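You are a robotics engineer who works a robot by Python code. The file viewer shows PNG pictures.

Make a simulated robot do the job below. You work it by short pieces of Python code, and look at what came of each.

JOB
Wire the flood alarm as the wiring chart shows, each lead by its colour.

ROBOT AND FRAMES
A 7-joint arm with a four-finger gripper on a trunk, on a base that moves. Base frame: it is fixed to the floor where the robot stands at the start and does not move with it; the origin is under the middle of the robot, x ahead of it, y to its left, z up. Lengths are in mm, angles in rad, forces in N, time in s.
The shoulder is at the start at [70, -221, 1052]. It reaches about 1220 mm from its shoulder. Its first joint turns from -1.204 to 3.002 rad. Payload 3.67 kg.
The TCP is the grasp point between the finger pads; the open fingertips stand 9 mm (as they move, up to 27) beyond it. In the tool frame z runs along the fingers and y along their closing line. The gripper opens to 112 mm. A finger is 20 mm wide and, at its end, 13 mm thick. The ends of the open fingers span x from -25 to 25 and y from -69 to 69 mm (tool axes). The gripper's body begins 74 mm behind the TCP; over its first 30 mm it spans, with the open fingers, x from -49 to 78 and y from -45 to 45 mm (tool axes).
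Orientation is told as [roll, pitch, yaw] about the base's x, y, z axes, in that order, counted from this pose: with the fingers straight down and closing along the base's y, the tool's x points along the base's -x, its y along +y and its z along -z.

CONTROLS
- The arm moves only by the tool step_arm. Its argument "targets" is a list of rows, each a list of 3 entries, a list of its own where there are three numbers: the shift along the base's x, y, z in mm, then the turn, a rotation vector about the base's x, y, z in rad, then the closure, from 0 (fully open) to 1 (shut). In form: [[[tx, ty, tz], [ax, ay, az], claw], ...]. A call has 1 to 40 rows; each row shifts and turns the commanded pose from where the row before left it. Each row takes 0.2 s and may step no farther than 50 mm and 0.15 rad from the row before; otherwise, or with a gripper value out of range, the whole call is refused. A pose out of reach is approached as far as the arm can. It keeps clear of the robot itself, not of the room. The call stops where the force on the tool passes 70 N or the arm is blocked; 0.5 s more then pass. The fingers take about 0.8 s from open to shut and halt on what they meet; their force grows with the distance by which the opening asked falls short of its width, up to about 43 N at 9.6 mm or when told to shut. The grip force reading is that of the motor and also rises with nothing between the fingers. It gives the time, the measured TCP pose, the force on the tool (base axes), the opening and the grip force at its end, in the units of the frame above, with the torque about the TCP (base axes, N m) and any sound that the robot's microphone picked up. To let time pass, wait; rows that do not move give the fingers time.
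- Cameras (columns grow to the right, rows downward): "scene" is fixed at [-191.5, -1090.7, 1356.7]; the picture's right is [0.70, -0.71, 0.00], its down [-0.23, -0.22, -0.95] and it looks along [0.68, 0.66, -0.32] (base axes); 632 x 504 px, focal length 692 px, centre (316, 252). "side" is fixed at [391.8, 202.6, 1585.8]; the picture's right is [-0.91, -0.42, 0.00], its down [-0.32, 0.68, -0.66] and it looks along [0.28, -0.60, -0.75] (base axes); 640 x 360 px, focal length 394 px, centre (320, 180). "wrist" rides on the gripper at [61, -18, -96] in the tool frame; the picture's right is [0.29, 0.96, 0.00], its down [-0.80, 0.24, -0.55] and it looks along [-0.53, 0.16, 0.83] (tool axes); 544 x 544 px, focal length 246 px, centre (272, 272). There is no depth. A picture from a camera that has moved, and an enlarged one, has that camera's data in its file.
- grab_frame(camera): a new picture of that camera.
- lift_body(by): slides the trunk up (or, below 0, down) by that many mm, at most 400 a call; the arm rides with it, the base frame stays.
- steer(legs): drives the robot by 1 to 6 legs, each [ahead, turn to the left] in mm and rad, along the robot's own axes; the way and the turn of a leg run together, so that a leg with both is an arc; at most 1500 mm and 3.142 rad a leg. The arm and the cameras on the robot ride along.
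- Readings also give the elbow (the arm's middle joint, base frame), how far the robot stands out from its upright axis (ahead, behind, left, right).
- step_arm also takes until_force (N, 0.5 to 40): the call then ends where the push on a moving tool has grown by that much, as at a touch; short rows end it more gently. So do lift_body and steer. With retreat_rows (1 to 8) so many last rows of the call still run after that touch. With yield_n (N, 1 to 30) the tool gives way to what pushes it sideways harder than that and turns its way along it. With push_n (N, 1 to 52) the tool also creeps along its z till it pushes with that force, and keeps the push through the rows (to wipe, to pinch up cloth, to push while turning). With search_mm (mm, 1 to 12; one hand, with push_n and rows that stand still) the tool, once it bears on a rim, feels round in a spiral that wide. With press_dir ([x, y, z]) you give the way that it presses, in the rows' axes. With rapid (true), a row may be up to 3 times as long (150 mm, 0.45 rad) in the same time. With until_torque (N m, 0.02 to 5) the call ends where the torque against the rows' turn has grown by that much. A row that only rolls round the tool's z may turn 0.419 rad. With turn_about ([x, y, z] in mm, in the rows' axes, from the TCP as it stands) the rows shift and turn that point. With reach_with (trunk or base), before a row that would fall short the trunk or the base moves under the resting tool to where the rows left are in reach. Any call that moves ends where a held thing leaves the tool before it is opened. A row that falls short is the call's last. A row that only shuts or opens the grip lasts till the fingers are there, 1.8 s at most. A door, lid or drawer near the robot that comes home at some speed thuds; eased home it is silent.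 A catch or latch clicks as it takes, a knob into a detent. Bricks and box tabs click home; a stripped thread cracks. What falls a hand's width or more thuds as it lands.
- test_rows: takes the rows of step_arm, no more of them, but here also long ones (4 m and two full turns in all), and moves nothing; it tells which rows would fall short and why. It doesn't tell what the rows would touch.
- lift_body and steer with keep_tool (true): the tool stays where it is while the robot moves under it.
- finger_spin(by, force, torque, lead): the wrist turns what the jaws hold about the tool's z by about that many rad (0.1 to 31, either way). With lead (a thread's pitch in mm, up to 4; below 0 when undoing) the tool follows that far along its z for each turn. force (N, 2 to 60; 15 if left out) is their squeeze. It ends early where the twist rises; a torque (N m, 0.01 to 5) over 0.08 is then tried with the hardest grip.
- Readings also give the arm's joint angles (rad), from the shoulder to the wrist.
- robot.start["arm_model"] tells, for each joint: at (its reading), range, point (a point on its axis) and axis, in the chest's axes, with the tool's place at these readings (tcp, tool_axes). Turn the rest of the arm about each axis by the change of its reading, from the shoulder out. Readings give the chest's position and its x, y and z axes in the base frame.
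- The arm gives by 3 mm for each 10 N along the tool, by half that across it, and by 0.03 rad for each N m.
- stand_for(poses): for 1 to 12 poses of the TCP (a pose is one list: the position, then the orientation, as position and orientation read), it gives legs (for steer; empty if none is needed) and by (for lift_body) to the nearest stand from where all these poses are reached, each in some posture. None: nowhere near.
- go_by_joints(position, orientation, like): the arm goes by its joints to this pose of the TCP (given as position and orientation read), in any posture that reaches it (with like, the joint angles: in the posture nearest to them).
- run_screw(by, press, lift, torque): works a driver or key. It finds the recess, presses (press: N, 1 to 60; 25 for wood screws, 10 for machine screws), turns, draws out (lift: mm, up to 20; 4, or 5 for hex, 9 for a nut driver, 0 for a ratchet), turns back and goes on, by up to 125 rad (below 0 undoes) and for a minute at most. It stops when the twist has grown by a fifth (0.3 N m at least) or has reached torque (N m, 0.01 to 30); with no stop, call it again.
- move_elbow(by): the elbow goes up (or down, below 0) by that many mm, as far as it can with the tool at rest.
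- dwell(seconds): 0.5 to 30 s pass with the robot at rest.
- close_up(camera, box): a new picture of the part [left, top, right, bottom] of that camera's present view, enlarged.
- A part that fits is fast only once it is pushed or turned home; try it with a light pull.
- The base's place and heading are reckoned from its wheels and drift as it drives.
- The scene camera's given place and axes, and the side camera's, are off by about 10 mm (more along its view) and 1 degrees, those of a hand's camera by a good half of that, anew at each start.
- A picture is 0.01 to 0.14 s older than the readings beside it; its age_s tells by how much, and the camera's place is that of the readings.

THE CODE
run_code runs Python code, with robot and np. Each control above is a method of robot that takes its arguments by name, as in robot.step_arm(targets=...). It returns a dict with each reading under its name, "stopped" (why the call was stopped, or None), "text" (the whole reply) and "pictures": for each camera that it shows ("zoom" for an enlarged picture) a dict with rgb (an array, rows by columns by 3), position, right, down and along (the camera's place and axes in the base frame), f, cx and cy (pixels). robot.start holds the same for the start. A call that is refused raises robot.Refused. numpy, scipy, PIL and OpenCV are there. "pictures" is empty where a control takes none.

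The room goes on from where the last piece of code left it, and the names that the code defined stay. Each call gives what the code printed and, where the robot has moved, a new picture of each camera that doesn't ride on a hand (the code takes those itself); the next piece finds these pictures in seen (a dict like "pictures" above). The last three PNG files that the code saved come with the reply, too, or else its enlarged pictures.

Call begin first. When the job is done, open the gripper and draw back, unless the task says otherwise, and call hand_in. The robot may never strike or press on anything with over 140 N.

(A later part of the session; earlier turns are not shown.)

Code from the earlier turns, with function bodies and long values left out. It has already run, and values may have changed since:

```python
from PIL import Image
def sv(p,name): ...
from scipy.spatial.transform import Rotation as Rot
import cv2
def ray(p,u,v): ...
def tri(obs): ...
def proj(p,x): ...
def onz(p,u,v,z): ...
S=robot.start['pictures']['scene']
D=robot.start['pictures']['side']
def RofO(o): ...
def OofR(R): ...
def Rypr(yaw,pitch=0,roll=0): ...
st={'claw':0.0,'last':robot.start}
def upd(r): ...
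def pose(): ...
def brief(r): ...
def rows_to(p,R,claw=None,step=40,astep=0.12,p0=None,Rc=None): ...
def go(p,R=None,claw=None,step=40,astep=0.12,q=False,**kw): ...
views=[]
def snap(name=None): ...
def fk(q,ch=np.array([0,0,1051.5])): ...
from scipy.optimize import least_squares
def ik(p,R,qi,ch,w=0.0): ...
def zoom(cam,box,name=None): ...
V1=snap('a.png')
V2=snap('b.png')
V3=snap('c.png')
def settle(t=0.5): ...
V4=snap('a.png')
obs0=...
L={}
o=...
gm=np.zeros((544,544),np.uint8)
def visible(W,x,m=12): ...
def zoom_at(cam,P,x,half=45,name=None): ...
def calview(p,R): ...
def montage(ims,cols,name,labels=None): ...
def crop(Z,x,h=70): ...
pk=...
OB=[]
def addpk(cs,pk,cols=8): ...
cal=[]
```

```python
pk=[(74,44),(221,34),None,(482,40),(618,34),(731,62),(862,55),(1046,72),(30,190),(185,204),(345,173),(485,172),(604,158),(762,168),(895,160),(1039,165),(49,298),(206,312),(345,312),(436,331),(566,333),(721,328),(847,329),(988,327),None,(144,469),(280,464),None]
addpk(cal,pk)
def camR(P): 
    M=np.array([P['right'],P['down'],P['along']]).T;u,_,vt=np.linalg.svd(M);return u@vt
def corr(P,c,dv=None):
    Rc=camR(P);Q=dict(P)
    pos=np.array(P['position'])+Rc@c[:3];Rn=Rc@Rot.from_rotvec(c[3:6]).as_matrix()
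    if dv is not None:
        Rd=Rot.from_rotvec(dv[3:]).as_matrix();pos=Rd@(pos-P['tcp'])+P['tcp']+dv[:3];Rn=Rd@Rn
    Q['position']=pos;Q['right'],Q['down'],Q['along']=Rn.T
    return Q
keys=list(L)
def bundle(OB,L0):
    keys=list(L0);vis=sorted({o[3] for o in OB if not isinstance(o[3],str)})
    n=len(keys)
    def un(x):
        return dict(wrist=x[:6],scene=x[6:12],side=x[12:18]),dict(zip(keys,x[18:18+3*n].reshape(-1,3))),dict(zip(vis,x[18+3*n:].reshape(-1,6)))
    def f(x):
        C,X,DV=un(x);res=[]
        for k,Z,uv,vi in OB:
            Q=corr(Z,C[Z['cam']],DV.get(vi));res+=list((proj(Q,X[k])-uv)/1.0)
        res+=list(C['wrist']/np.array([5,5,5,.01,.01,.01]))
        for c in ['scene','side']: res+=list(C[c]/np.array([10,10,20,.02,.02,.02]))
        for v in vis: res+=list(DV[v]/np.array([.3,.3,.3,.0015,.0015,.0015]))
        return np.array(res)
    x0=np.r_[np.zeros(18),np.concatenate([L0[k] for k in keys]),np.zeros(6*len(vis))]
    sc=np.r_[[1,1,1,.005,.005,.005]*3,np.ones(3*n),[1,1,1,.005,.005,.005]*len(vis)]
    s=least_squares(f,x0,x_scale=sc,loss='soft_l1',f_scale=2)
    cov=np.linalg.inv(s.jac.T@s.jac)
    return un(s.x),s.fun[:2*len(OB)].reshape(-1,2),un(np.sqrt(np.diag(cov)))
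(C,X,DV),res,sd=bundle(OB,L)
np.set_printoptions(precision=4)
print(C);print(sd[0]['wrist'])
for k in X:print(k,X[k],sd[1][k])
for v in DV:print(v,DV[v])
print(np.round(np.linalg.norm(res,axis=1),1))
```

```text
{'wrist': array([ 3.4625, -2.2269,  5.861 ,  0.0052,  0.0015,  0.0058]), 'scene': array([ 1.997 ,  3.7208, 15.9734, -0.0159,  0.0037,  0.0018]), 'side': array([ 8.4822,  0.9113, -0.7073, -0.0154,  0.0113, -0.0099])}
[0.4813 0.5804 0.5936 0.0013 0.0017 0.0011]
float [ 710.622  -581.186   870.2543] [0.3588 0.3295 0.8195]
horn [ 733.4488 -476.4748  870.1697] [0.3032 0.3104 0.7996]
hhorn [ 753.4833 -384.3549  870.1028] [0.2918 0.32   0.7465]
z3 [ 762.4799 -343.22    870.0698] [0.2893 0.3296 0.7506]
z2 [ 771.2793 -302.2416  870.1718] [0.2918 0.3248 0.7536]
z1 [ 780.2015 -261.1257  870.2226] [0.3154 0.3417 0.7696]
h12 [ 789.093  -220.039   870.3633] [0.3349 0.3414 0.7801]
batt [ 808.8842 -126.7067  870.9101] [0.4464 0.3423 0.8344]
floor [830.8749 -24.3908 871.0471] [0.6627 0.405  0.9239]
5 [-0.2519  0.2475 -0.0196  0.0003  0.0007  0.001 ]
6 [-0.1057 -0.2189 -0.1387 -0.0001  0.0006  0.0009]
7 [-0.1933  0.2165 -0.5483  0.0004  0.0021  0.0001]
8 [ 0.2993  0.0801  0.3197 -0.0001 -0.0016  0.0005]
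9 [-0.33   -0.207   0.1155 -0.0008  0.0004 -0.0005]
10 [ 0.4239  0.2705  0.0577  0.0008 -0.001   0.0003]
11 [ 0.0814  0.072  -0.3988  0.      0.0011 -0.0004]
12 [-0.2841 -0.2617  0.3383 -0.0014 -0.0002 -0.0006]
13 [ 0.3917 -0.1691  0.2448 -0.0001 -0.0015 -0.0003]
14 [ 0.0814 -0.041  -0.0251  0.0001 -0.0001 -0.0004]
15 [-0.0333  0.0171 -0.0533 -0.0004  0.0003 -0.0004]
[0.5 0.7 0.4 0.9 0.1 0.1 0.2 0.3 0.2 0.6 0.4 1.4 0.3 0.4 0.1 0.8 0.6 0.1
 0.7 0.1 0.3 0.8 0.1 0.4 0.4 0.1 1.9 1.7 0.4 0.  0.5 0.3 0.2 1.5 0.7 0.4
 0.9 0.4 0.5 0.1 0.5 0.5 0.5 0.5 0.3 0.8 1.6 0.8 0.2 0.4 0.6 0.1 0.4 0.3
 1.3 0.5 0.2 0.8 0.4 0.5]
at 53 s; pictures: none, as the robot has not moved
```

```python
np.set_printoptions(precision=3)
L.update(X)
def cc(P,cam=None):
    cam=cam or P.get('cam','wrist');return corr(P,C[cam])
Sc=cc(S,'scene');Dc=cc(D,'side')
for k,oo in o.items(): print(k,*tri([(cc(P),u,v) for P,u,v in oo]))
print('corner',tri([(Sc,331,441),(Dc,440,172)]))
print('hub top corner',tri([(cc(V2),110,329),(Sc,408,254)]),tri([(cc(V2),334,374),(Sc,339,227)]))
print('board top',tri([(Sc,312,87),(Dc,30,147)]))
YAW=-0.213;NN=np.array([np.cos(YAW),np.sin(YAW),0]);TT=np.array([-np.sin(YAW),np.cos(YAW),0]);UP=np.array([0,0,1.])
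go([680,-290,900],Rypr(YAW));settle();B1=snap('a.png')
Z1=zoom_at('wrist',cc(B1),[722,-283,826],half=70,name='b.png')
Z2=zoom_at('side',Dc,[722,-283,826],half=53,name='c.png')
```

```text
yo [ 522.195 -474.607  825.336] [0.03, 0.03]
yi [ 559.87  -486.092  827.612] [0.08, 0.17, 0.18]
bo [ 709.022 -253.474  829.272] [0.63, 0.63]
bi [ 742.465 -271.752  833.914] [0.71, 0.71]
r1 [585.535 -84.872 828.145] [1.23, 0.36, 1.27]
r2 [582.211 -44.412 827.751] [0.96, 0.52, 1.03]
corner (array([ 378.526, -565.692,  818.283]), [1.2, 1.2])
hub top corner (array([ 746.042, -405.555,  942.716]), [3.77, 3.77]) (array([ 802.663, -192.152,  931.901]), [4.19, 4.19])
board top (array([ 926.08 ,    7.263, 1180.429]), [1.96, 1.96])
t 55.3 pos [678.9, -287.9, 900.8] ori [0.0, 0.006, -0.213] F [0.6, -0.2, 0.4] M [-0.03, -0.03, 0.04] w 112.0 gf 0.0 stop None
at 56 s; pictures: scene, side, a.png, b.png, c.png
```

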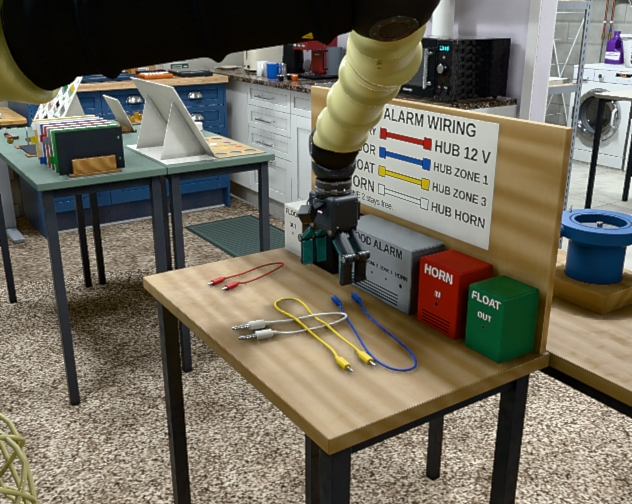

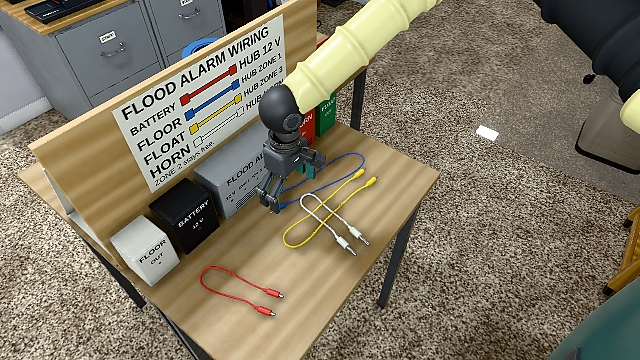

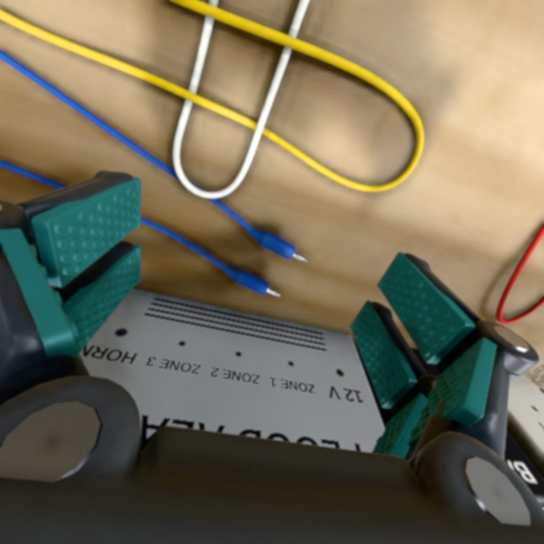

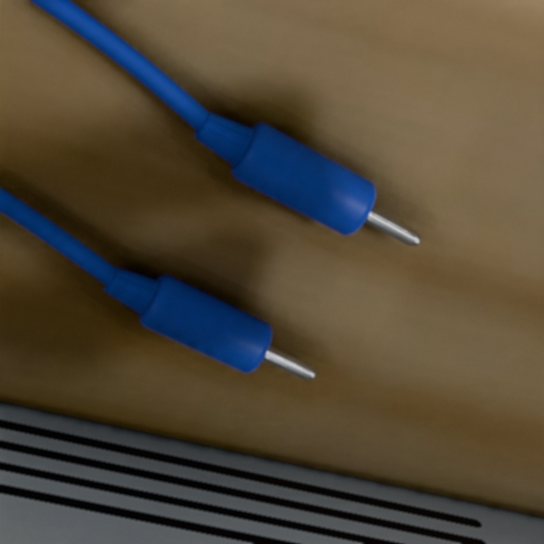

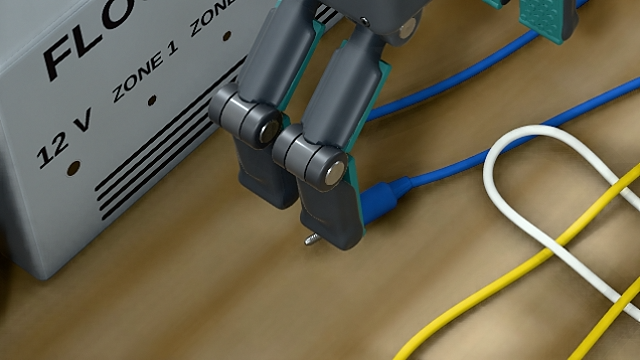

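```python
def grip(c,n=1,q=False):
    st['claw']=c
    r=upd(robot.step_arm(targets=[[[0,0,0],[0,0,0],float(c)]]*n))
    if not q: brief(r)
    return r
go([680,-290,930],Rypr(YAW),q=True)
go([712,-165,900],Rypr(YAW));
grip(0.75,2);snap('a.png')
grip(0.9,2);snap('b.png')
go([712,-165,862],Rypr(YAW));brief(settle())
r=upd(robot.step_arm(targets=[[[0,0,-1.],[0,0,0],0.9]]*25,until_force=3));brief(r);print(r['text'])
brief(settle())
zoom_at('scene',Sc,[712,-165,840],half=53,name='c.png');
```

```text
t 58.6 pos [711.4, -164.1, 899.5] ori [-0.001, -0.002, -0.215] F [0.5, -0.5, -0.1] M [-0.04, 0.01, -0.03] w 112.0 gf 0.0 stop None
t 60.4 pos [711.5, -164.7, 897.6] ori [0.0, -0.002, -0.215] F [-0.6, 0.0, -0.1] M [0.0, 0.02, -0.03] w 28.1 gf 0.0 stop None
t 61.2 pos [711.7, -165.1, 897.3] ori [0.0, -0.002, -0.215] F [0.5, -0.2, 0.3] M [0.0, -0.03, 0.02] w 11.4 gf 0.0 stop None
t 61.9 pos [712.5, -166.4, 863.0] ori [-0.001, -0.001, -0.215] F [-0.1, 0.7, 0.2] M [-0.01, 0.01, 0.02] w 11.4 gf 0.0 stop None
t 62.4 pos [709.7, -166.1, 863.0] ori [-0.001, -0.002, -0.215] F [0.4, 0.3, -0.1] M [-0.01, 0.02, 0.02] w 11.4 gf 0.1 stop None
t 66.7 pos [712.7, -167.4, 847.5] ori [-0.001, -0.001, -0.215] F [-0.7, 0.1, 1.0] M [-0.01, 0.04, -0.03] w 11.4 gf 0.0 stop stopped in row 19: the force on the tool changed by as much as was asked; the commanded pose now lies on the row's line, as far along as the tool got
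time_s: 66.7
position: [712.7, -167.4, 847.5]
orientation: [-0.001, -0.001, -0.215]
ft_force: [-0.7, 0.1, 1.0]
moment: [-0.01, 0.04, -0.03]
grip_width: 11.4
gripper_force: 0.0
joint angles: [1.742, 0.628, 0.88, 1.796, -1.557, -0.967, 1.328]
elbow: [505.6, -505.3, 1339.1]
joints allow a turn about the tool's z of: [3.491, -4.189]
trunk travel left (down, up): [-736.0, 104.0]
robot x, y, heading: [-1.8, -3.6, 0.002]
stands out: [775.0, 280.0, 300.0, 602.0]
chest position: [0.8, -0.2, 1288.3]
chest axes: [[1.0, 0.0, -0.0001], [0.0, 1.0, 0.0004], [0.0001, -0.0004, 1.0]]
stopped in row 19: the force on the tool changed by as much as was asked; the commanded pose now lies on the row's line, as far along as the tool got
t 67.2 pos [712.7, -167.4, 847.5] ori [-0.001, -0.001, -0.215] F [0.3, 0.8, 0.7] M [0.01, 0.03, -0.02] w 11.4 gf 0.0 stop None
at 67 s; pictures: scene, side, a.png, b.png, c.png
```

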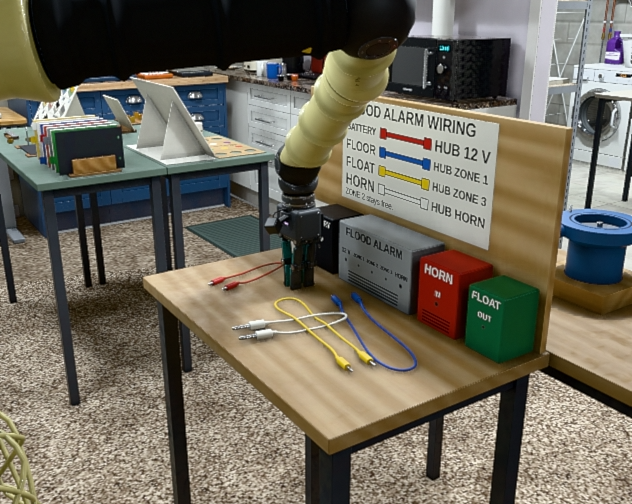

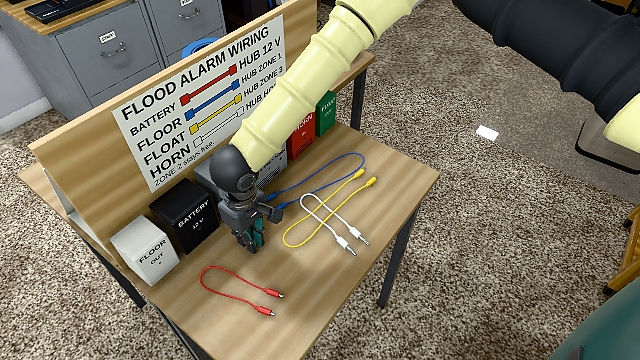

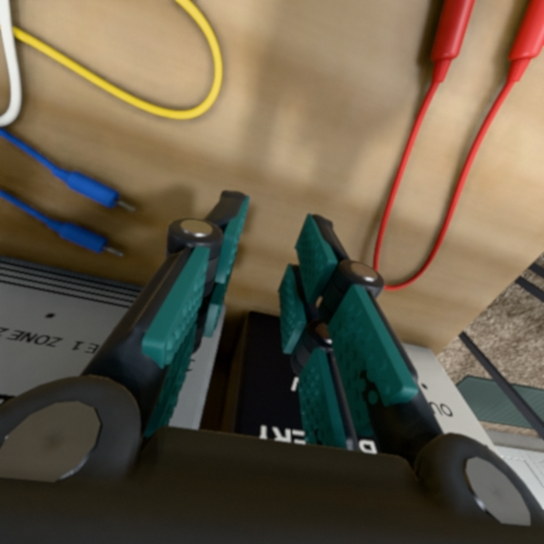

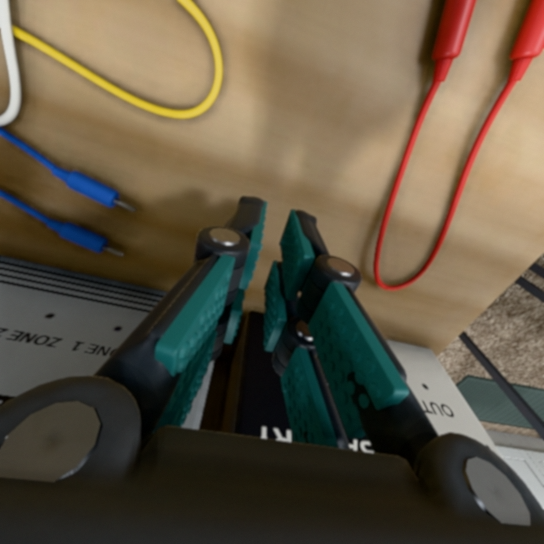

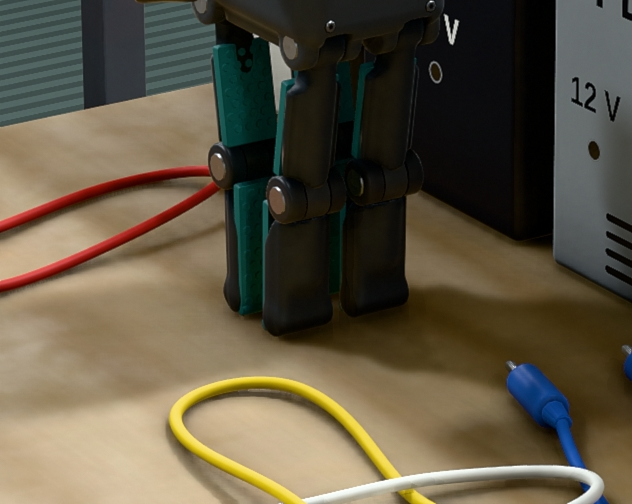

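```python
r=upd(robot.step_arm(targets=[[[0,0,10.],[0,0,0],0.9]]*3));brief(r)
for W in views[-8:]: print(W['R'].T@(W['position']-W['tcp']))
def hole_c(Z,x,rad=25):
    u,v=proj(cc(Z),x);g=Z['rgb'].astype(float).sum(2)
    yy,xx=np.mgrid[:g.shape[0],:g.shape[1]];m=(xx-u)**2+(yy-v)**2<rad**2
    bg=np.median(g[m]);w=np.clip(bg*0.8-g,0,bg*0.3)*m
    return np.array([(xx*w).sum(),(yy*w).sum()])/w.sum()
go([712,-230,885],Rypr(YAW),claw=0.5);
for i in range(8):
    if i in (0,1): r=settle()
    elif i in (2,3): r=upd(robot.step_arm(targets=[[[0,0,0],[0,0,0],0.5]]))
    else: r=upd(robot.step_arm(targets=[[[0,0.5,0],[0,0,0],0.5]]))
    W=snap();Z=zoom_at('wrist',cc(W),L['h12']);uv=hole_c(Z,L['h12'],40)
    o_,d_=ray(cc(Z),*uv);x=o_+d_*((L['h12']-o_)@NN)/(d_@NN)
    print(r['time_s'],r['position'],r['orientation'],W['tcp'],uv,'err',(x-L['h12'])@TT,(x-L['h12'])[2])
sv(W,'a.png');sv(Z,'b.png')
```

```text
t 68.3 pos [712.4, -167.1, 878.0] ori [-0.001, -0.002, -0.215] F [0.6, -0.3, 0.1] M [0.02, 0.0, -0.02] w 11.4 gf 0.0 stop None
[ 62.244 -18.533 -98.025]
[ 61.121 -19.525 -95.326]
[ 61.621 -18.664 -96.471]
[ 61.399 -18.822 -96.986]
[ 60.149 -18.933 -96.402]
[ 61.423 -18.865 -96.973]
[ 60.253 -18.011 -98.221]
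[ 60.253 -18.011 -98.221]
t 69.1 pos [712.8, -227.2, 884.4] ori [0.004, 0.006, -0.207] F [-1.2, 0.7, 0.3] M [0.03, 0.01, -0.02] w 55.8 gf 0.1 stop None
69.6 [712.5, -227.3, 884.0] [0.001, 0.007, -0.209] [ 712.5 -227.3  884. ] [278.855 269.934] err 0.6946396209467643 -0.6510422646384768
70.1 [712.5, -227.2, 884.1] [0.001, 0.007, -0.209] [ 712.5 -227.2  884.1] [277.286 269.74 ] err 0.6175130240331694 -0.6568209909928555
70.3 [712.5, -227.2, 884.1] [0.001, 0.007, -0.209] [ 712.5 -227.2  884.1] [276.672 269.471] err 0.6589328016036737 -0.6949543078108036
70.6 [712.5, -227.1, 884.1] [0.001, 0.007, -0.209] [ 712.5 -227.1  884.1] [276.438 269.268] err 0.6315893846830274 -0.6160316657609428
71.0 [712.6, -227.2, 884.2] [0.001, 0.007, -0.209] [ 712.6 -227.2  884.2] [275.212 264.701] err 0.6328464584790102 -0.7026970692542136
71.5 [712.1, -227.1, 883.8] [0.001, 0.007, -0.209] [ 712.1 -227.1  883.8] [267.277 270.862] err -0.3630176252589754 -0.4413177280993068
71.9 [712.7, -228.0, 882.3] [0.001, 0.007, -0.209] [ 712.7 -228.   882.3] [263.573 278.771] err -0.8329167212060246 0.7137247978324694
72.2 [712.7, -228.1, 882.4] [0.001, 0.007, -0.209] [ 712.7 -228.1  882.4] [264.726 278.301] err -0.8133021940065696 0.6951250079944202
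at 72 s; pictures: scene, side, a.png, b.png
```

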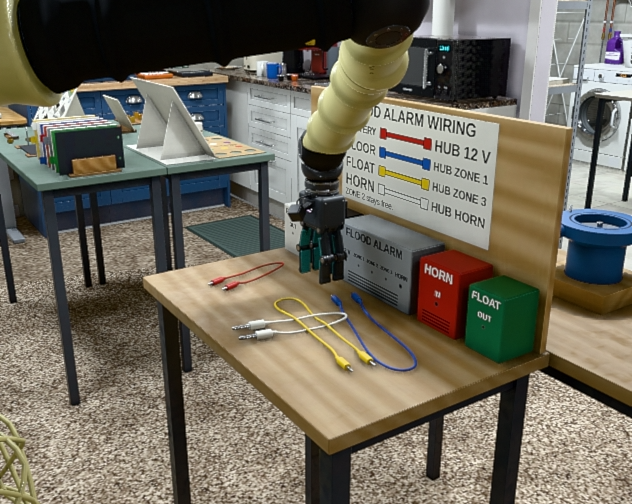

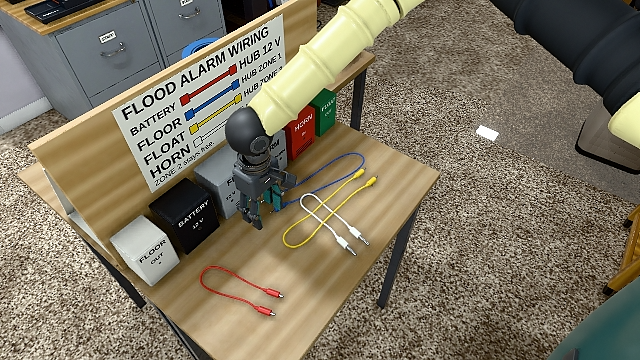

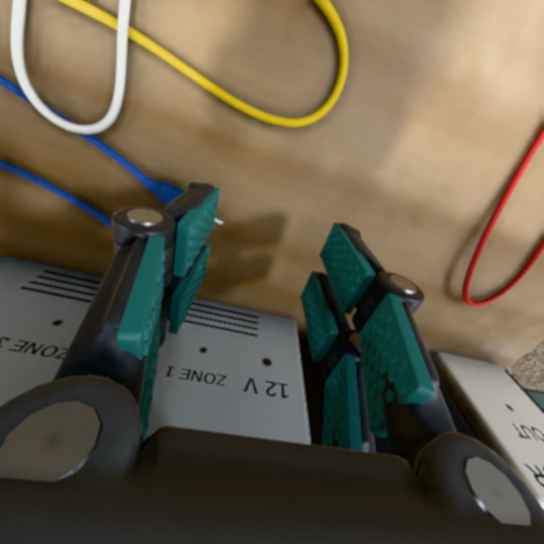

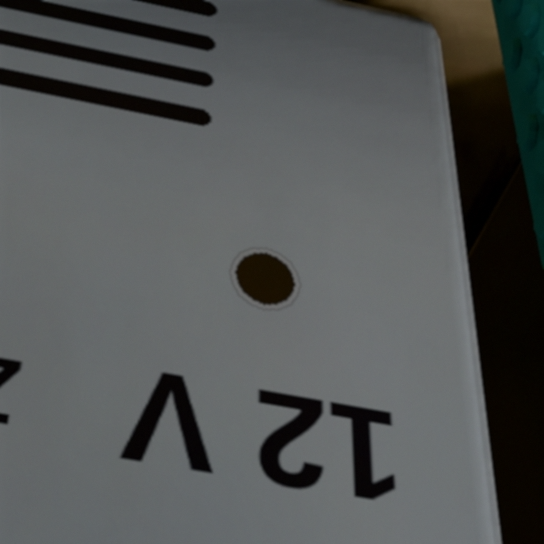

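```python
Z1c=cc(Z1)
for n,pts in [('bo',[(419,242),(369,216),(247,148),(200,131)]),('bi',[(315,376),(267,354),(150,298),(108,279)])]:
    P=[onz(Z1c,*p,826) for p in pts];print(n,np.array(P),np.linalg.norm(np.diff(P,axis=0),axis=1),np.arctan2(*(P[0]-P[2])[[1,0]]))
print('dia',np.linalg.norm(onz(Z1c,320,153,826)-onz(Z1c,291,207,826)))
go([700,-130,950],Rypr(YAW),claw=0.0);settle()
Za=zoom_at('scene',Sc,[722,-283,826],half=53,name='a.png');Zb=zoom_at('side',Dc,[722,-283,826],half=53,name='b.png')
```

```text
bo [[ 712.217 -253.797  826.   ]
 [ 706.975 -264.652  826.   ]
 [ 693.975 -289.664  826.   ]
 [ 691.126 -298.673  826.   ]] [12.055 28.188  9.449] 1.1003035783081663
bi [[ 748.127 -271.553  826.   ]
 [ 742.76  -282.592  826.   ]
 [ 729.78  -308.049  826.   ]
 [ 725.642 -316.706  826.   ]] [12.275 28.575  9.596] 1.104984560798221
dia 12.901812165040718
t 73.4 pos [698.8, -130.9, 953.6] ori [-0.001, -0.003, -0.21] F [0.3, 0.1, -0.4] M [0.0, 0.01, 0.0] w 112.1 gf 0.1 stop None
at 74 s; pictures: scene, side, a.png, b.png
```

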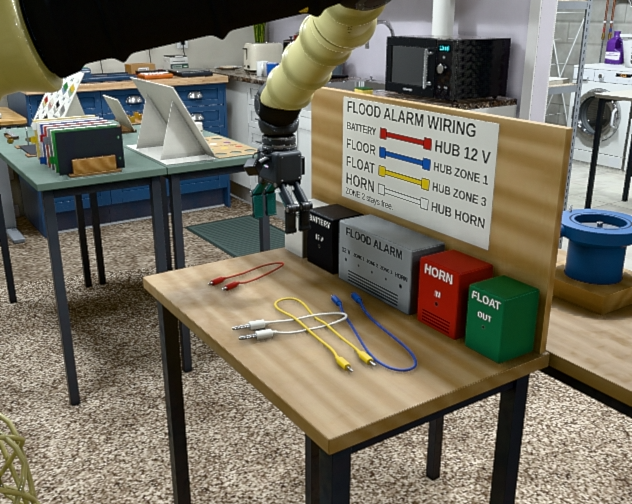

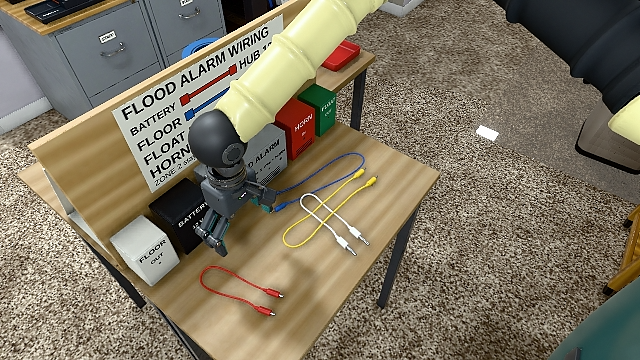

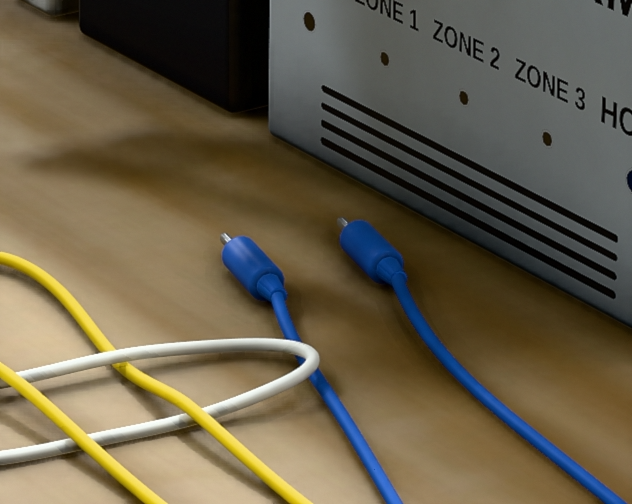

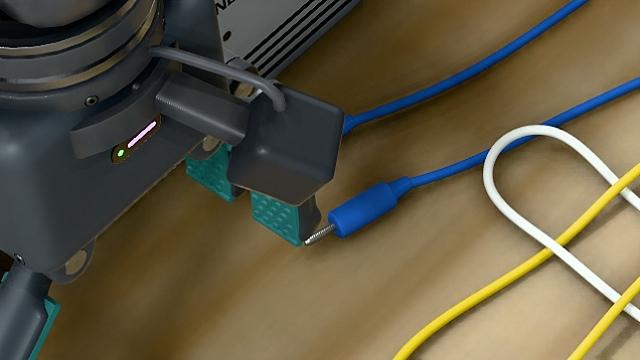

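```python
ZT=820.5
def ortho(P,c,half=(60,60),z=826,s=5,grid=10):
    # picture up = +x, picture left = +y
    Q=cc(P);H=int(2*half[0]*s);Wd=int(2*half[1]*s)
    ii,jj=np.mgrid[:H,:Wd]
    Xw=np.stack([c[0]+half[0]-ii/s,c[1]+half[1]-jj/s,np.full(ii.shape,z)],-1)-Q['position']
    zz=Xw@Q['along'];u=Q['cx']+Q['f']*(Xw@Q['right'])/zz;v=Q['cy']+Q['f']*(Xw@Q['down'])/zz
    im=cv2.remap(P['rgb'],u.astype(np.float32),v.astype(np.float32),cv2.INTER_CUBIC)
    topx=lambda p:(int(round((c[1]+half[1]-p[1])*s)),int(round((c[0]+half[0]-p[0])*s)))
    tow=lambda u,v:np.array([c[0]+half[0]-v/s,c[1]+half[1]-u/s,z])
    return im,topx,tow
def footprint(im,topx,tcp,yaw,w):
    a=np.array([np.cos(yaw),np.sin(yaw)]);b=np.array([-a[1],a[0]])
    for x0,x1 in [(5,25),(-25,-5)]:
        for sg in (1,-1):
            pts=[topx(tcp[:2]+a*x+b*sg*y) for x,y in [(x0,w/2),(x1,w/2),(x1,w/2+13),(x0,w/2+13)]]
            cv2.polylines(im,[np.array(pts)],True,(255,0,255),1)
def dirv(y): return np.array([np.cos(y),np.sin(y),0])
yaw=1.10;front=np.array([707,-264.6,826]);g=front-dirv(yaw)*(25+4)
im,tp,tw=ortho(B1,[700,-290],(80,80));footprint(im,tp,g,yaw,24);Image.fromarray(im).save('a.png')
im,tp,tw=ortho(V4,[610,-330],(170,230),s=2.4);Image.fromarray(im).save('b.png')
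print(g,(L['z1']-g)@NN)
```

```text
[ 693.846 -290.445  826.   ] 78.20630188339405
at 74 s; pictures: a.png, b.png
```

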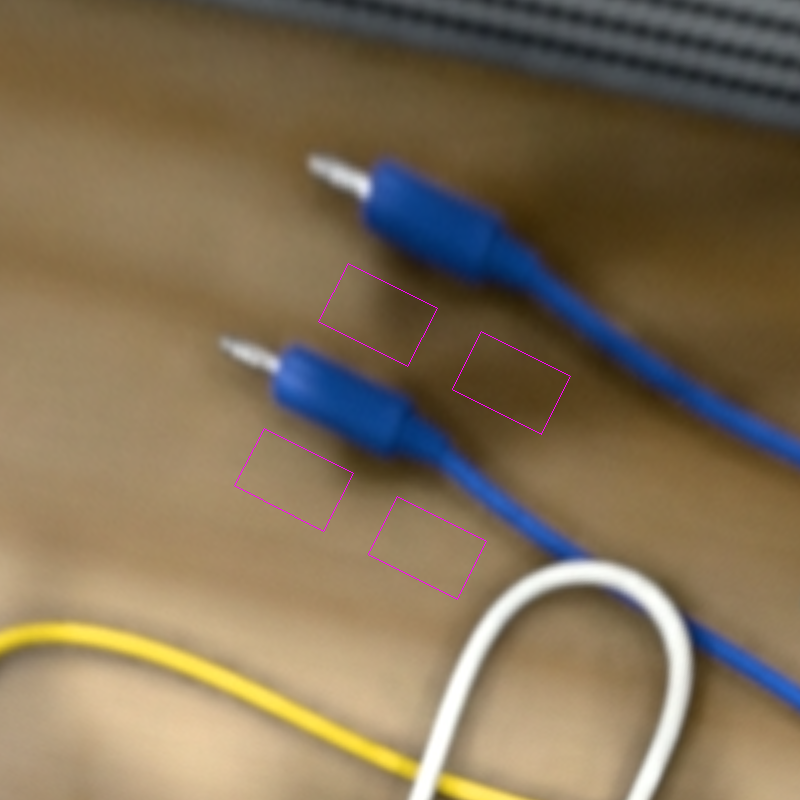

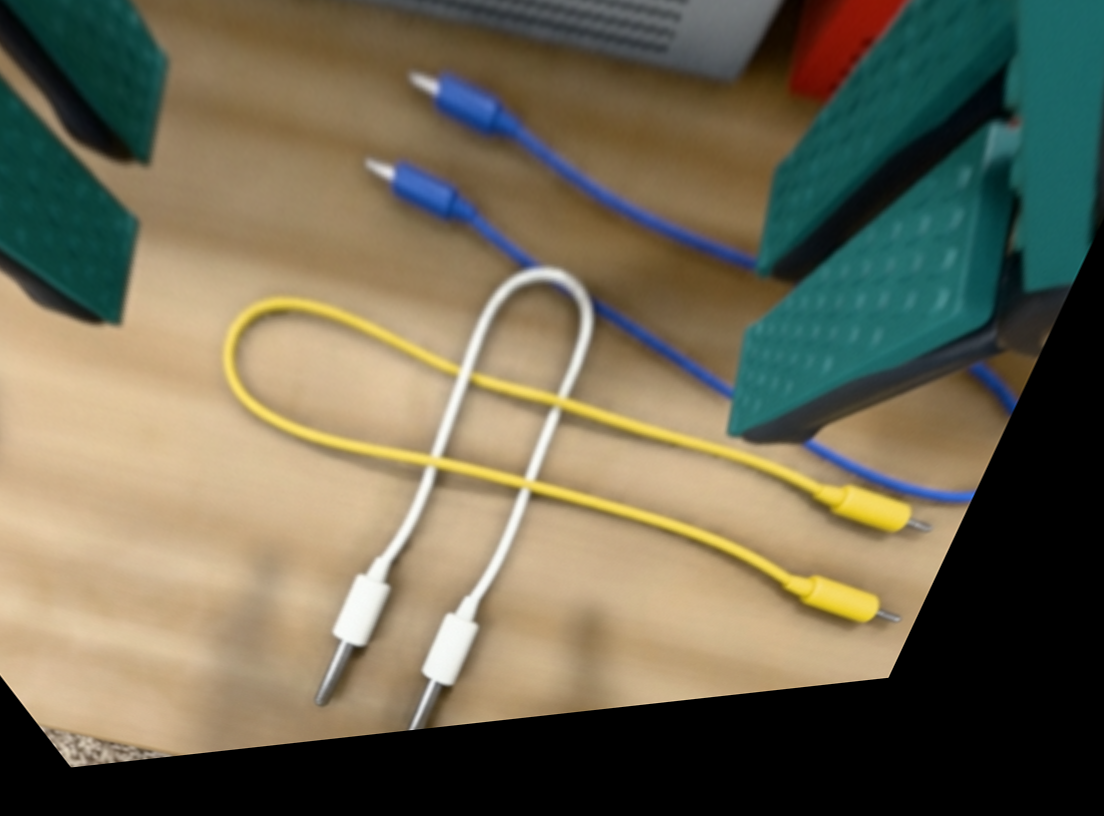

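```python
# keep my own estimate of the commanded pose
cmd={'p':None,'yaw':None}
def meas():
    W=snap();Q=W
    Rm=RofO(st['last']['orientation']);return W['tcp'],Rm
cmd['p'],cmd['R']=pose()
def mv(p=None,R=None,claw=None,step=30,astep=0.12,q=False,**kw):
    if p is None:p=cmd['p']
    if R is None:R=cmd['R']
    p=np.array(p,float)
    rows=rows_to(p,R,claw,step,astep,cmd['p'],cmd['R'])
    if claw is not None: st['claw']=claw
    while rows:
        r=upd(robot.step_arm(targets=rows[:40],**kw));rows=rows[40:]
        if r['stopped'] or 'out of reach' in r['text']: break
    if r['stopped'] or 'out of reach' in r['text']:
        cmd['p'],cmd['R']=pose();print(r['text'][-400:]);brief(r)
    else:
        cmd['p'],cmd['R']=p,R
        if not q: brief(r)
    return r
ERR=[]
def look(name=None,t=0.5):
    settle(t);W=snap(name)
    Rn=camR(W)@CT.T   # tool rotation as the camera's data give it
    pc=W['position']-Rn@np.array([61,-18,-96.])
    e=np.r_[W['tcp']-cmd['p'],Rot.from_matrix(W['R']@cmd['R'].T).as_rotvec()]
    e2=np.r_[pc-cmd['p'],Rot.from_matrix(Rn@cmd['R'].T).as_rotvec()]
    print('cmd',cmd['p'],'err',e,'cam err',e2,'q',st['last']['joint angles']);ERR.append((e,e2))
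    return W
CT=Rot.from_matrix([W['R'].T@camR(W) for W in views[4:17]]).mean().as_matrix();print(CT.T)
mv([630,-70,950],Rypr(1.4));mv([630,-70,950],Rypr(3.05));look('a.png')
mv([625,-65,890]);W=look('b.png')
Zr=zoom_at('wrist',cc(W),[605,-65,826],half=80,name='c.png')
```

```text
[[ 0.288  0.958  0.   ]
 [-0.797  0.24  -0.554]
 [-0.531  0.159  0.832]]
t 77.0 pos [630.8, -67.9, 949.1] ori [-0.002, -0.001, 1.404] F [-0.4, -0.3, 0.6] M [-0.03, -0.02, 0.0] w 112.1 gf 0.0 stop None
t 80.2 pos [630.8, -67.4, 948.8] ori [0.0, -0.005, 3.052] F [0.1, -0.8, 0.0] M [0.03, -0.01, 0.01] w 112.1 gf 0.1 stop None
cmd [630. -70. 950.] err [ 1.4    1.8   -1.1    0.001  0.006 -0.002] cam err [ 0.182  1.533 -0.631  0.     0.004 -0.001] q [1.838, 0.583, 1.009, 2.023, -1.534, -1.107, -1.682]
t 81.7 pos [625.9, -63.2, 887.7] ori [0.001, -0.007, 3.049] F [0.6, 0.1, -0.5] M [-0.02, 0.01, 0.02] w 112.1 gf 0.1 stop None
cmd [625. -65. 890.] err [ 0.7    1.5   -2.1    0.     0.005  0.   ] cam err [-0.558  0.111 -1.395  0.002  0.007 -0.001] q [1.761, 0.55, 0.967, 1.995, -1.621, -1.047, -1.642]
at 82 s; pictures: scene, side, a.png, b.png, c.png
```

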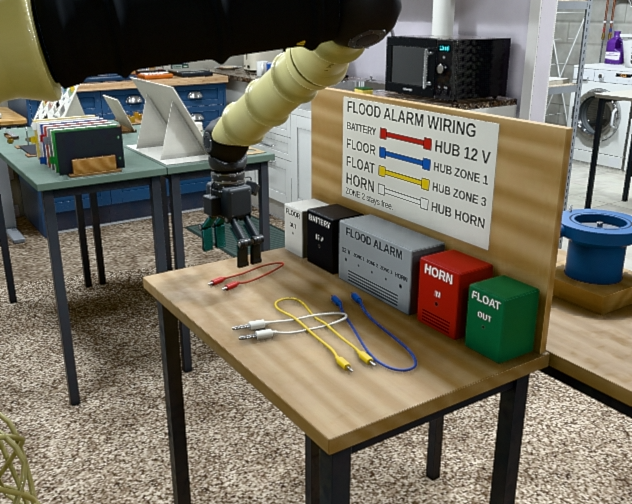

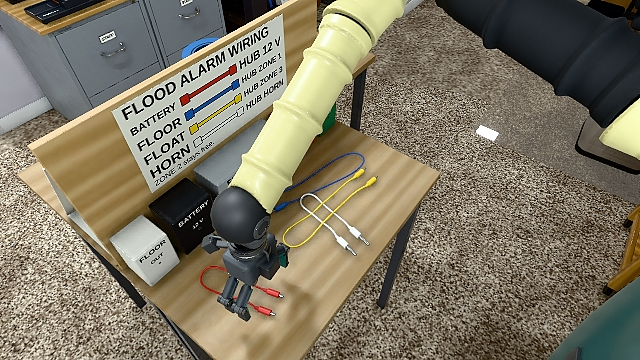

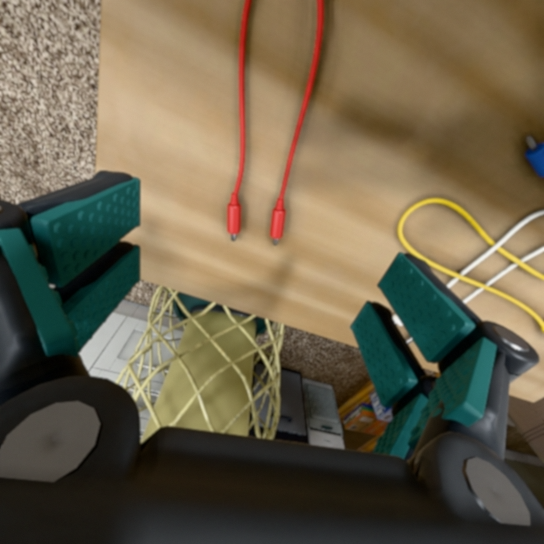

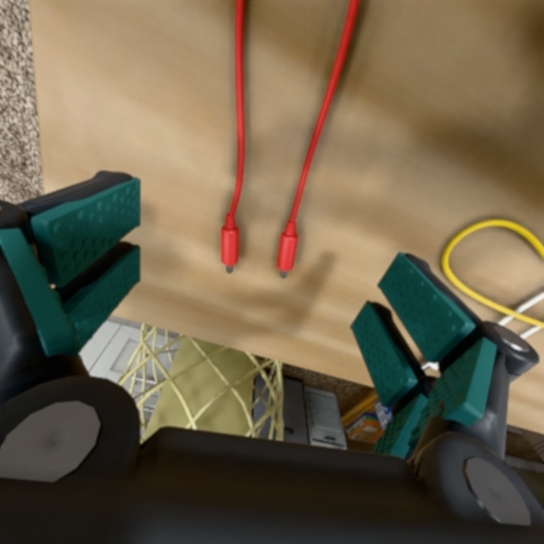

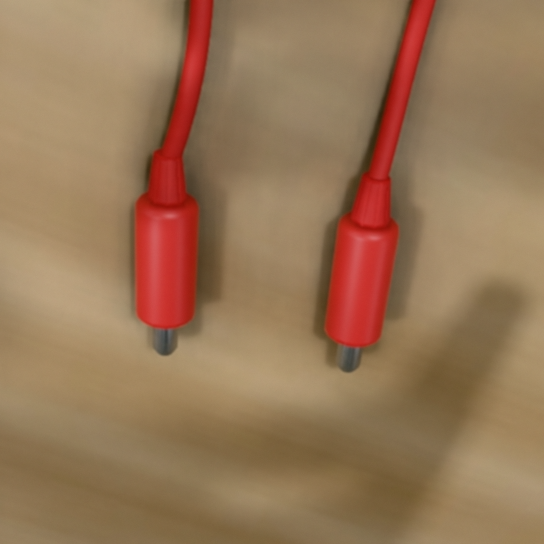

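```python
im,tp,tw=ortho(Zr,[610,-65],(45,45),z=826.5,s=10);Image.fromarray(im).save('a.png')
Zrc=cc(Zr)
for n,pts in [('r2',[(164,355),(165,320),(167,205)]),('r1',[(348,372),(352,338),(370,227)])]:
    P=[onz(Zrc,*p,826.5) for p in pts];print(n,np.array(P),np.linalg.norm(np.diff(P,axis=0),axis=1),np.arctan2(*(P[0]-P[2])[[1,0]]))
```

```text
r2 [[580.206 -45.258 826.5  ]
 [589.246 -44.576 826.5  ]
 [615.712 -42.327 826.5  ]] [ 9.066 26.561] -3.059207163183035
r1 [[583.538 -85.821 826.5  ]
 [592.485 -84.699 826.5  ]
 [618.804 -82.385 826.5  ]] [ 9.017 26.42 ] -3.0444842193469905
at 82 s; pictures: a.png
```

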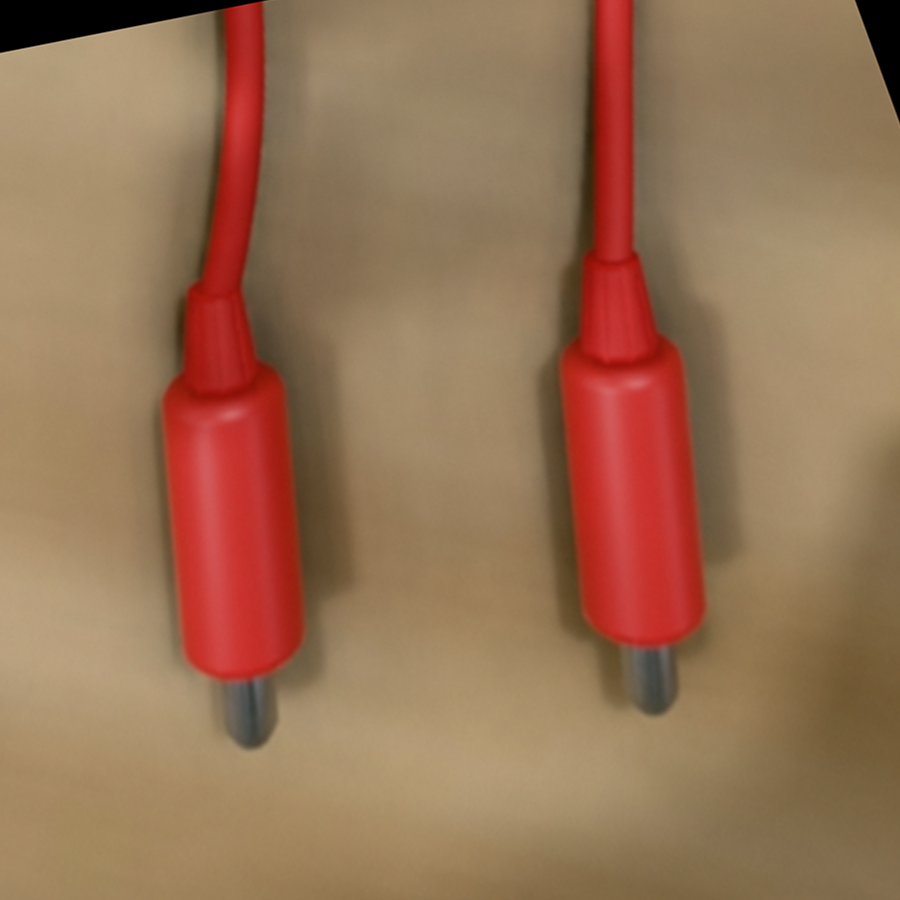

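```python
def cl(w): return 1-w/112
yaw=3.224;front=np.array([590.0,-44.4,826.5]);g=front-dirv(yaw)*29.5
mv([g[0],g[1],875],Rypr(yaw),claw=cl(26));grip(cl(26),q=True);W=look('a.png')
Z=zoom_at('wrist',cc(W),front,half=60,name='b.png')
def totool(x,W):  # by the camera's own pose data
    Rn=camR(W)@CT.T;pc=W['position']-Rn@np.array([61,-18,-96.]);return Rn.T@(np.array(x)-pc)
print(totool(front,W))
```

```text
t 83.5 pos [621.4, -41.2, 873.8] ori [0.002, 0.0, -3.06] F [-0.1, -1.2, 0.4] M [0.03, -0.03, -0.02] w 25.6 gf 0.0 stop None
cmd [619.4   -41.972 875.   ] err [ 2.     0.872 -1.2   -0.002 -0.    -0.001] cam err [-0.016  1.015  0.113 -0.003 -0.001 -0.   ] q [1.745, 0.499, 0.963, 1.986, -1.642, -1.035, -1.765]
[-29.604   0.859  48.594]
at 84 s; pictures: scene, side, a.png, b.png
```

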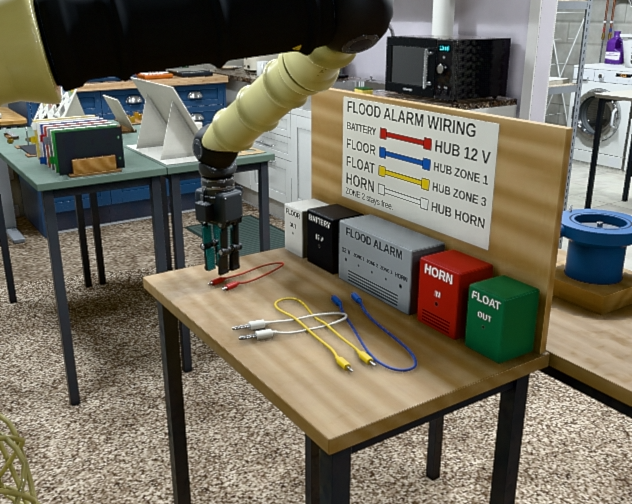

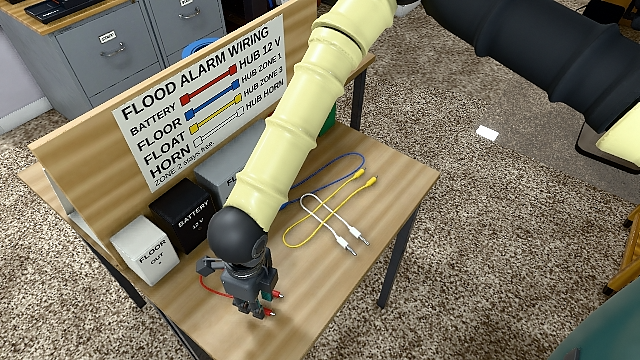

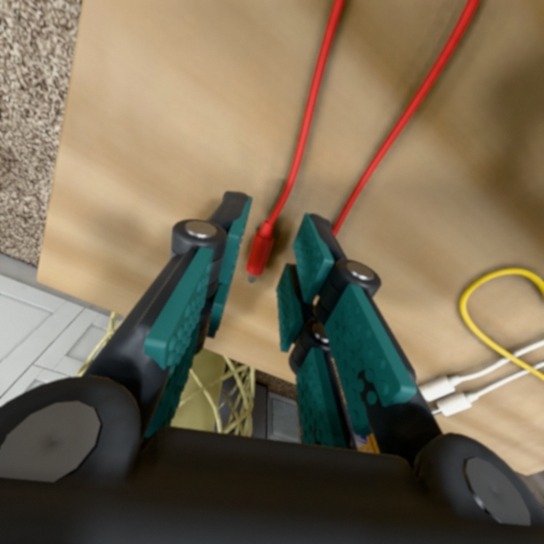

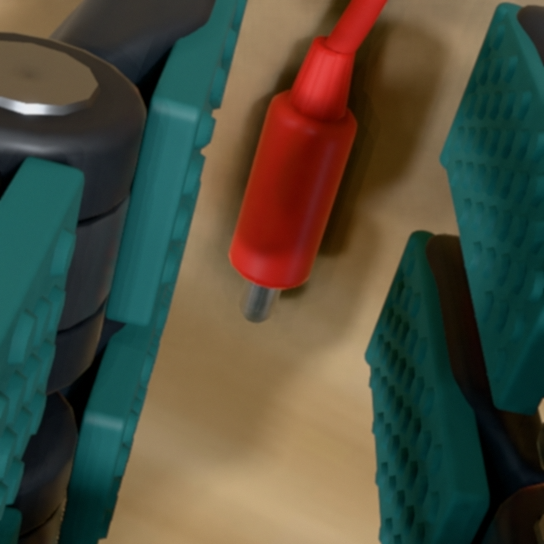

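```python
def tcam(Z):
    Q=dict(Z);Q['position']=np.array([61,-18,-96.]);Q['right'],Q['down'],Q['along']=CT.T
    return corr(Q,C['wrist'])
def rel(d,claw=None,n=1,**kw):
    if claw is not None: st['claw']=claw
    d=np.array(d,float)
    r=upd(robot.step_arm(targets=[[(d/n).tolist(),[0,0,0],st['claw']]]*n,**kw))
    cmd['p']=cmd['p']+d
    if r['stopped']: cmd['p']=pose()[0]
    brief(r);return r
mv([g[0],g[1]-0.5,853]);
rel([0,0,-8],n=16,until_force=2.5)
rel([0,0,1.2]);W=look()
Z=zoom_at('wrist',cc(W),front,half=60,name='a.png')
grip(cl(16),q=True);grip(cl(3),2);W=look()
Z=zoom_at('wrist',cc(W),front,half=60,name='b.png')
zoom_at('scene',Sc,front+[0,0,15],half=53,name='c.png');
```

```text
t 84.9 pos [621.7, -39.6, 849.1] ori [0.003, -0.002, -3.06] F [0.1, 1.3, -0.2] M [-0.03, 0.04, 0.01] w 25.6 gf 0.0 stop None
t 87.6 pos [621.1, -40.7, 847.6] ori [0.002, -0.002, -3.06] F [-0.3, -0.4, 0.4] M [0.0, 0.03, 0.0] w 25.6 gf 0.0 stop stopped in row 11: the force on the tool changed by as much as was asked; the commanded pose now lies on the row's line, as far along as the tool got
t 87.9 pos [621.4, -41.0, 848.0] ori [0.002, 0.0, -3.06] F [-0.4, 0.1, 0.1] M [0.0, -0.04, -0.03] w 25.6 gf 0.0 stop None
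cmd [621.1 -40.7 848.8] err [ 0.2   -0.3   -0.8   -0.002 -0.    -0.001] cam err [-1.36   0.64  -0.021 -0.003 -0.002 -0.   ] q [1.709, 0.489, 0.951, 1.962, -1.677, -1.016, -1.758]
t 90.2 pos [619.8, -42.1, 848.4] ori [0.002, -0.002, -3.06] F [0.6, 0.4, 0.0] M [0.0, -0.01, 0.03] w 12.5 gf 29.6 stop None
cmd [621.1 -40.7 848.8] err [-1.3   -1.4   -0.4   -0.002  0.002 -0.001] cam err [-1.516  0.325  0.193 -0.002 -0.001 -0.   ] q [1.709, 0.489, 0.951, 1.963, -1.676, -1.014, -1.758]
at 91 s; pictures: scene, side, a.png, b.png, c.png
```

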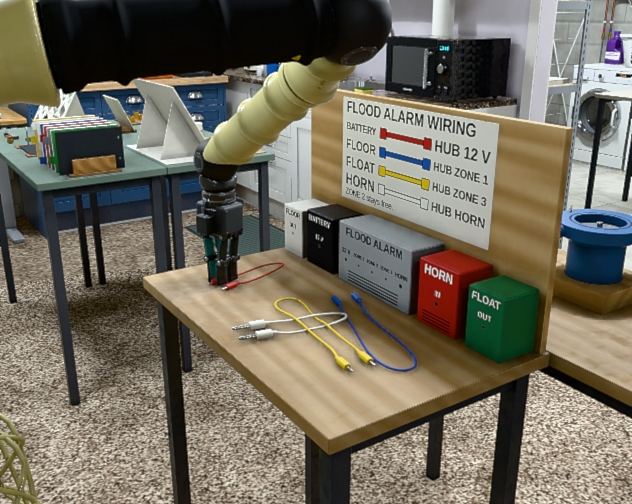

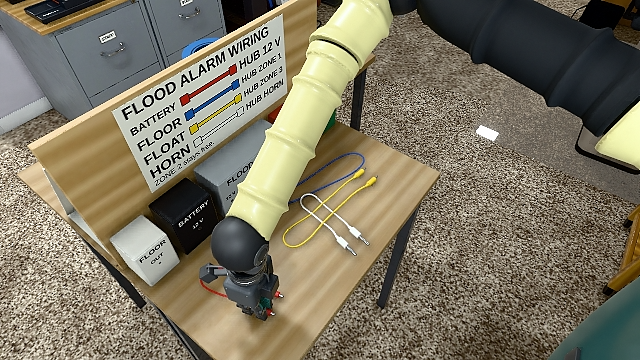

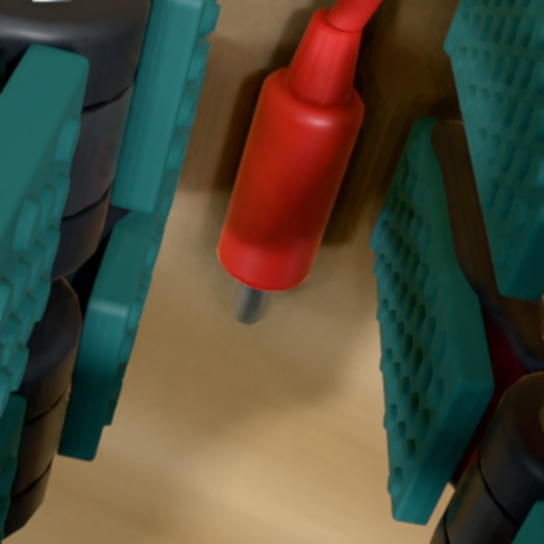

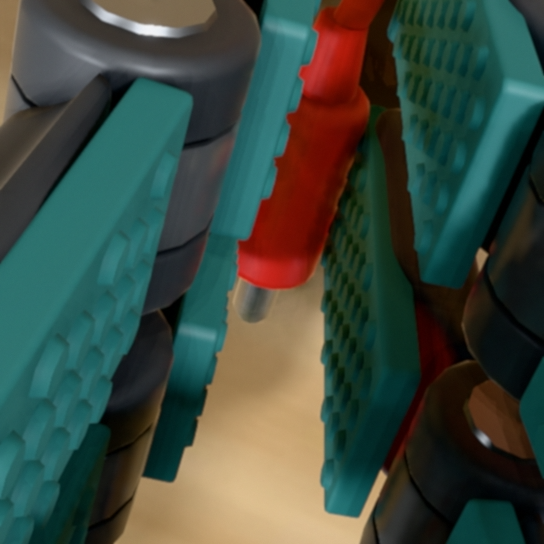

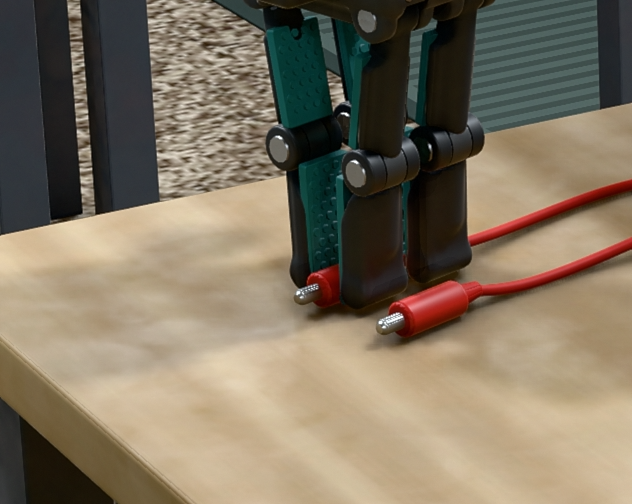

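```python
Zg=Z
def tipz(name=None,x=(-38,0,21.5),half=45):
    W=views[-1];return zoom_at('wrist',tcam(W),np.array(x,float),half=half,name=name)
mv(cmd['p']+[0,0,50],step=12);W=look()
zoom_at('scene',Sc,[660,-50,850],half=80,name='a.png')
mv([650,-10,905],Rypr(2.2),step=15);mv([690,-15,905],Rypr(1.3),step=15);W=look('b.png');tipz('c.png');
```

```text
t 92.2 pos [620.3, -42.5, 899.5] ori [0.002, -0.002, -3.06] F [0.6, 0.7, -0.5] M [0.01, 0.05, 0.01] w 12.5 gf 29.0 stop None
cmd [621.1 -40.7 898.8] err [-0.7   -1.8    0.7   -0.002  0.002 -0.001] cam err [-1.562 -1.555  0.292 -0.002 -0.001 -0.001] q [1.778, 0.51, 0.976, 2.002, -1.609, -1.051, -1.775]
t 95.0 pos [649.4, -10.1, 902.1] ori [0.006, -0.008, 2.2] F [-0.2, -0.4, 0.6] M [-0.02, -0.01, 0.0] w 12.5 gf 29.6 stop None
t 97.1 pos [687.7, -15.1, 905.1] ori [0.001, 0.003, 1.297] F [0.1, 0.3, -0.4] M [-0.02, -0.03, 0.02] w 12.5 gf 29.7 stop None
cmd [690. -15. 905.] err [-0.5   -0.6    1.    -0.     0.002 -0.001] cam err [-1.063 -0.149  1.338  0.001  0.001 -0.002] q [1.752, 0.442, 1.016, 1.82, -1.515, -1.07, 0.021]
at 98 s; pictures: scene, side, a.png, b.png, c.png
```

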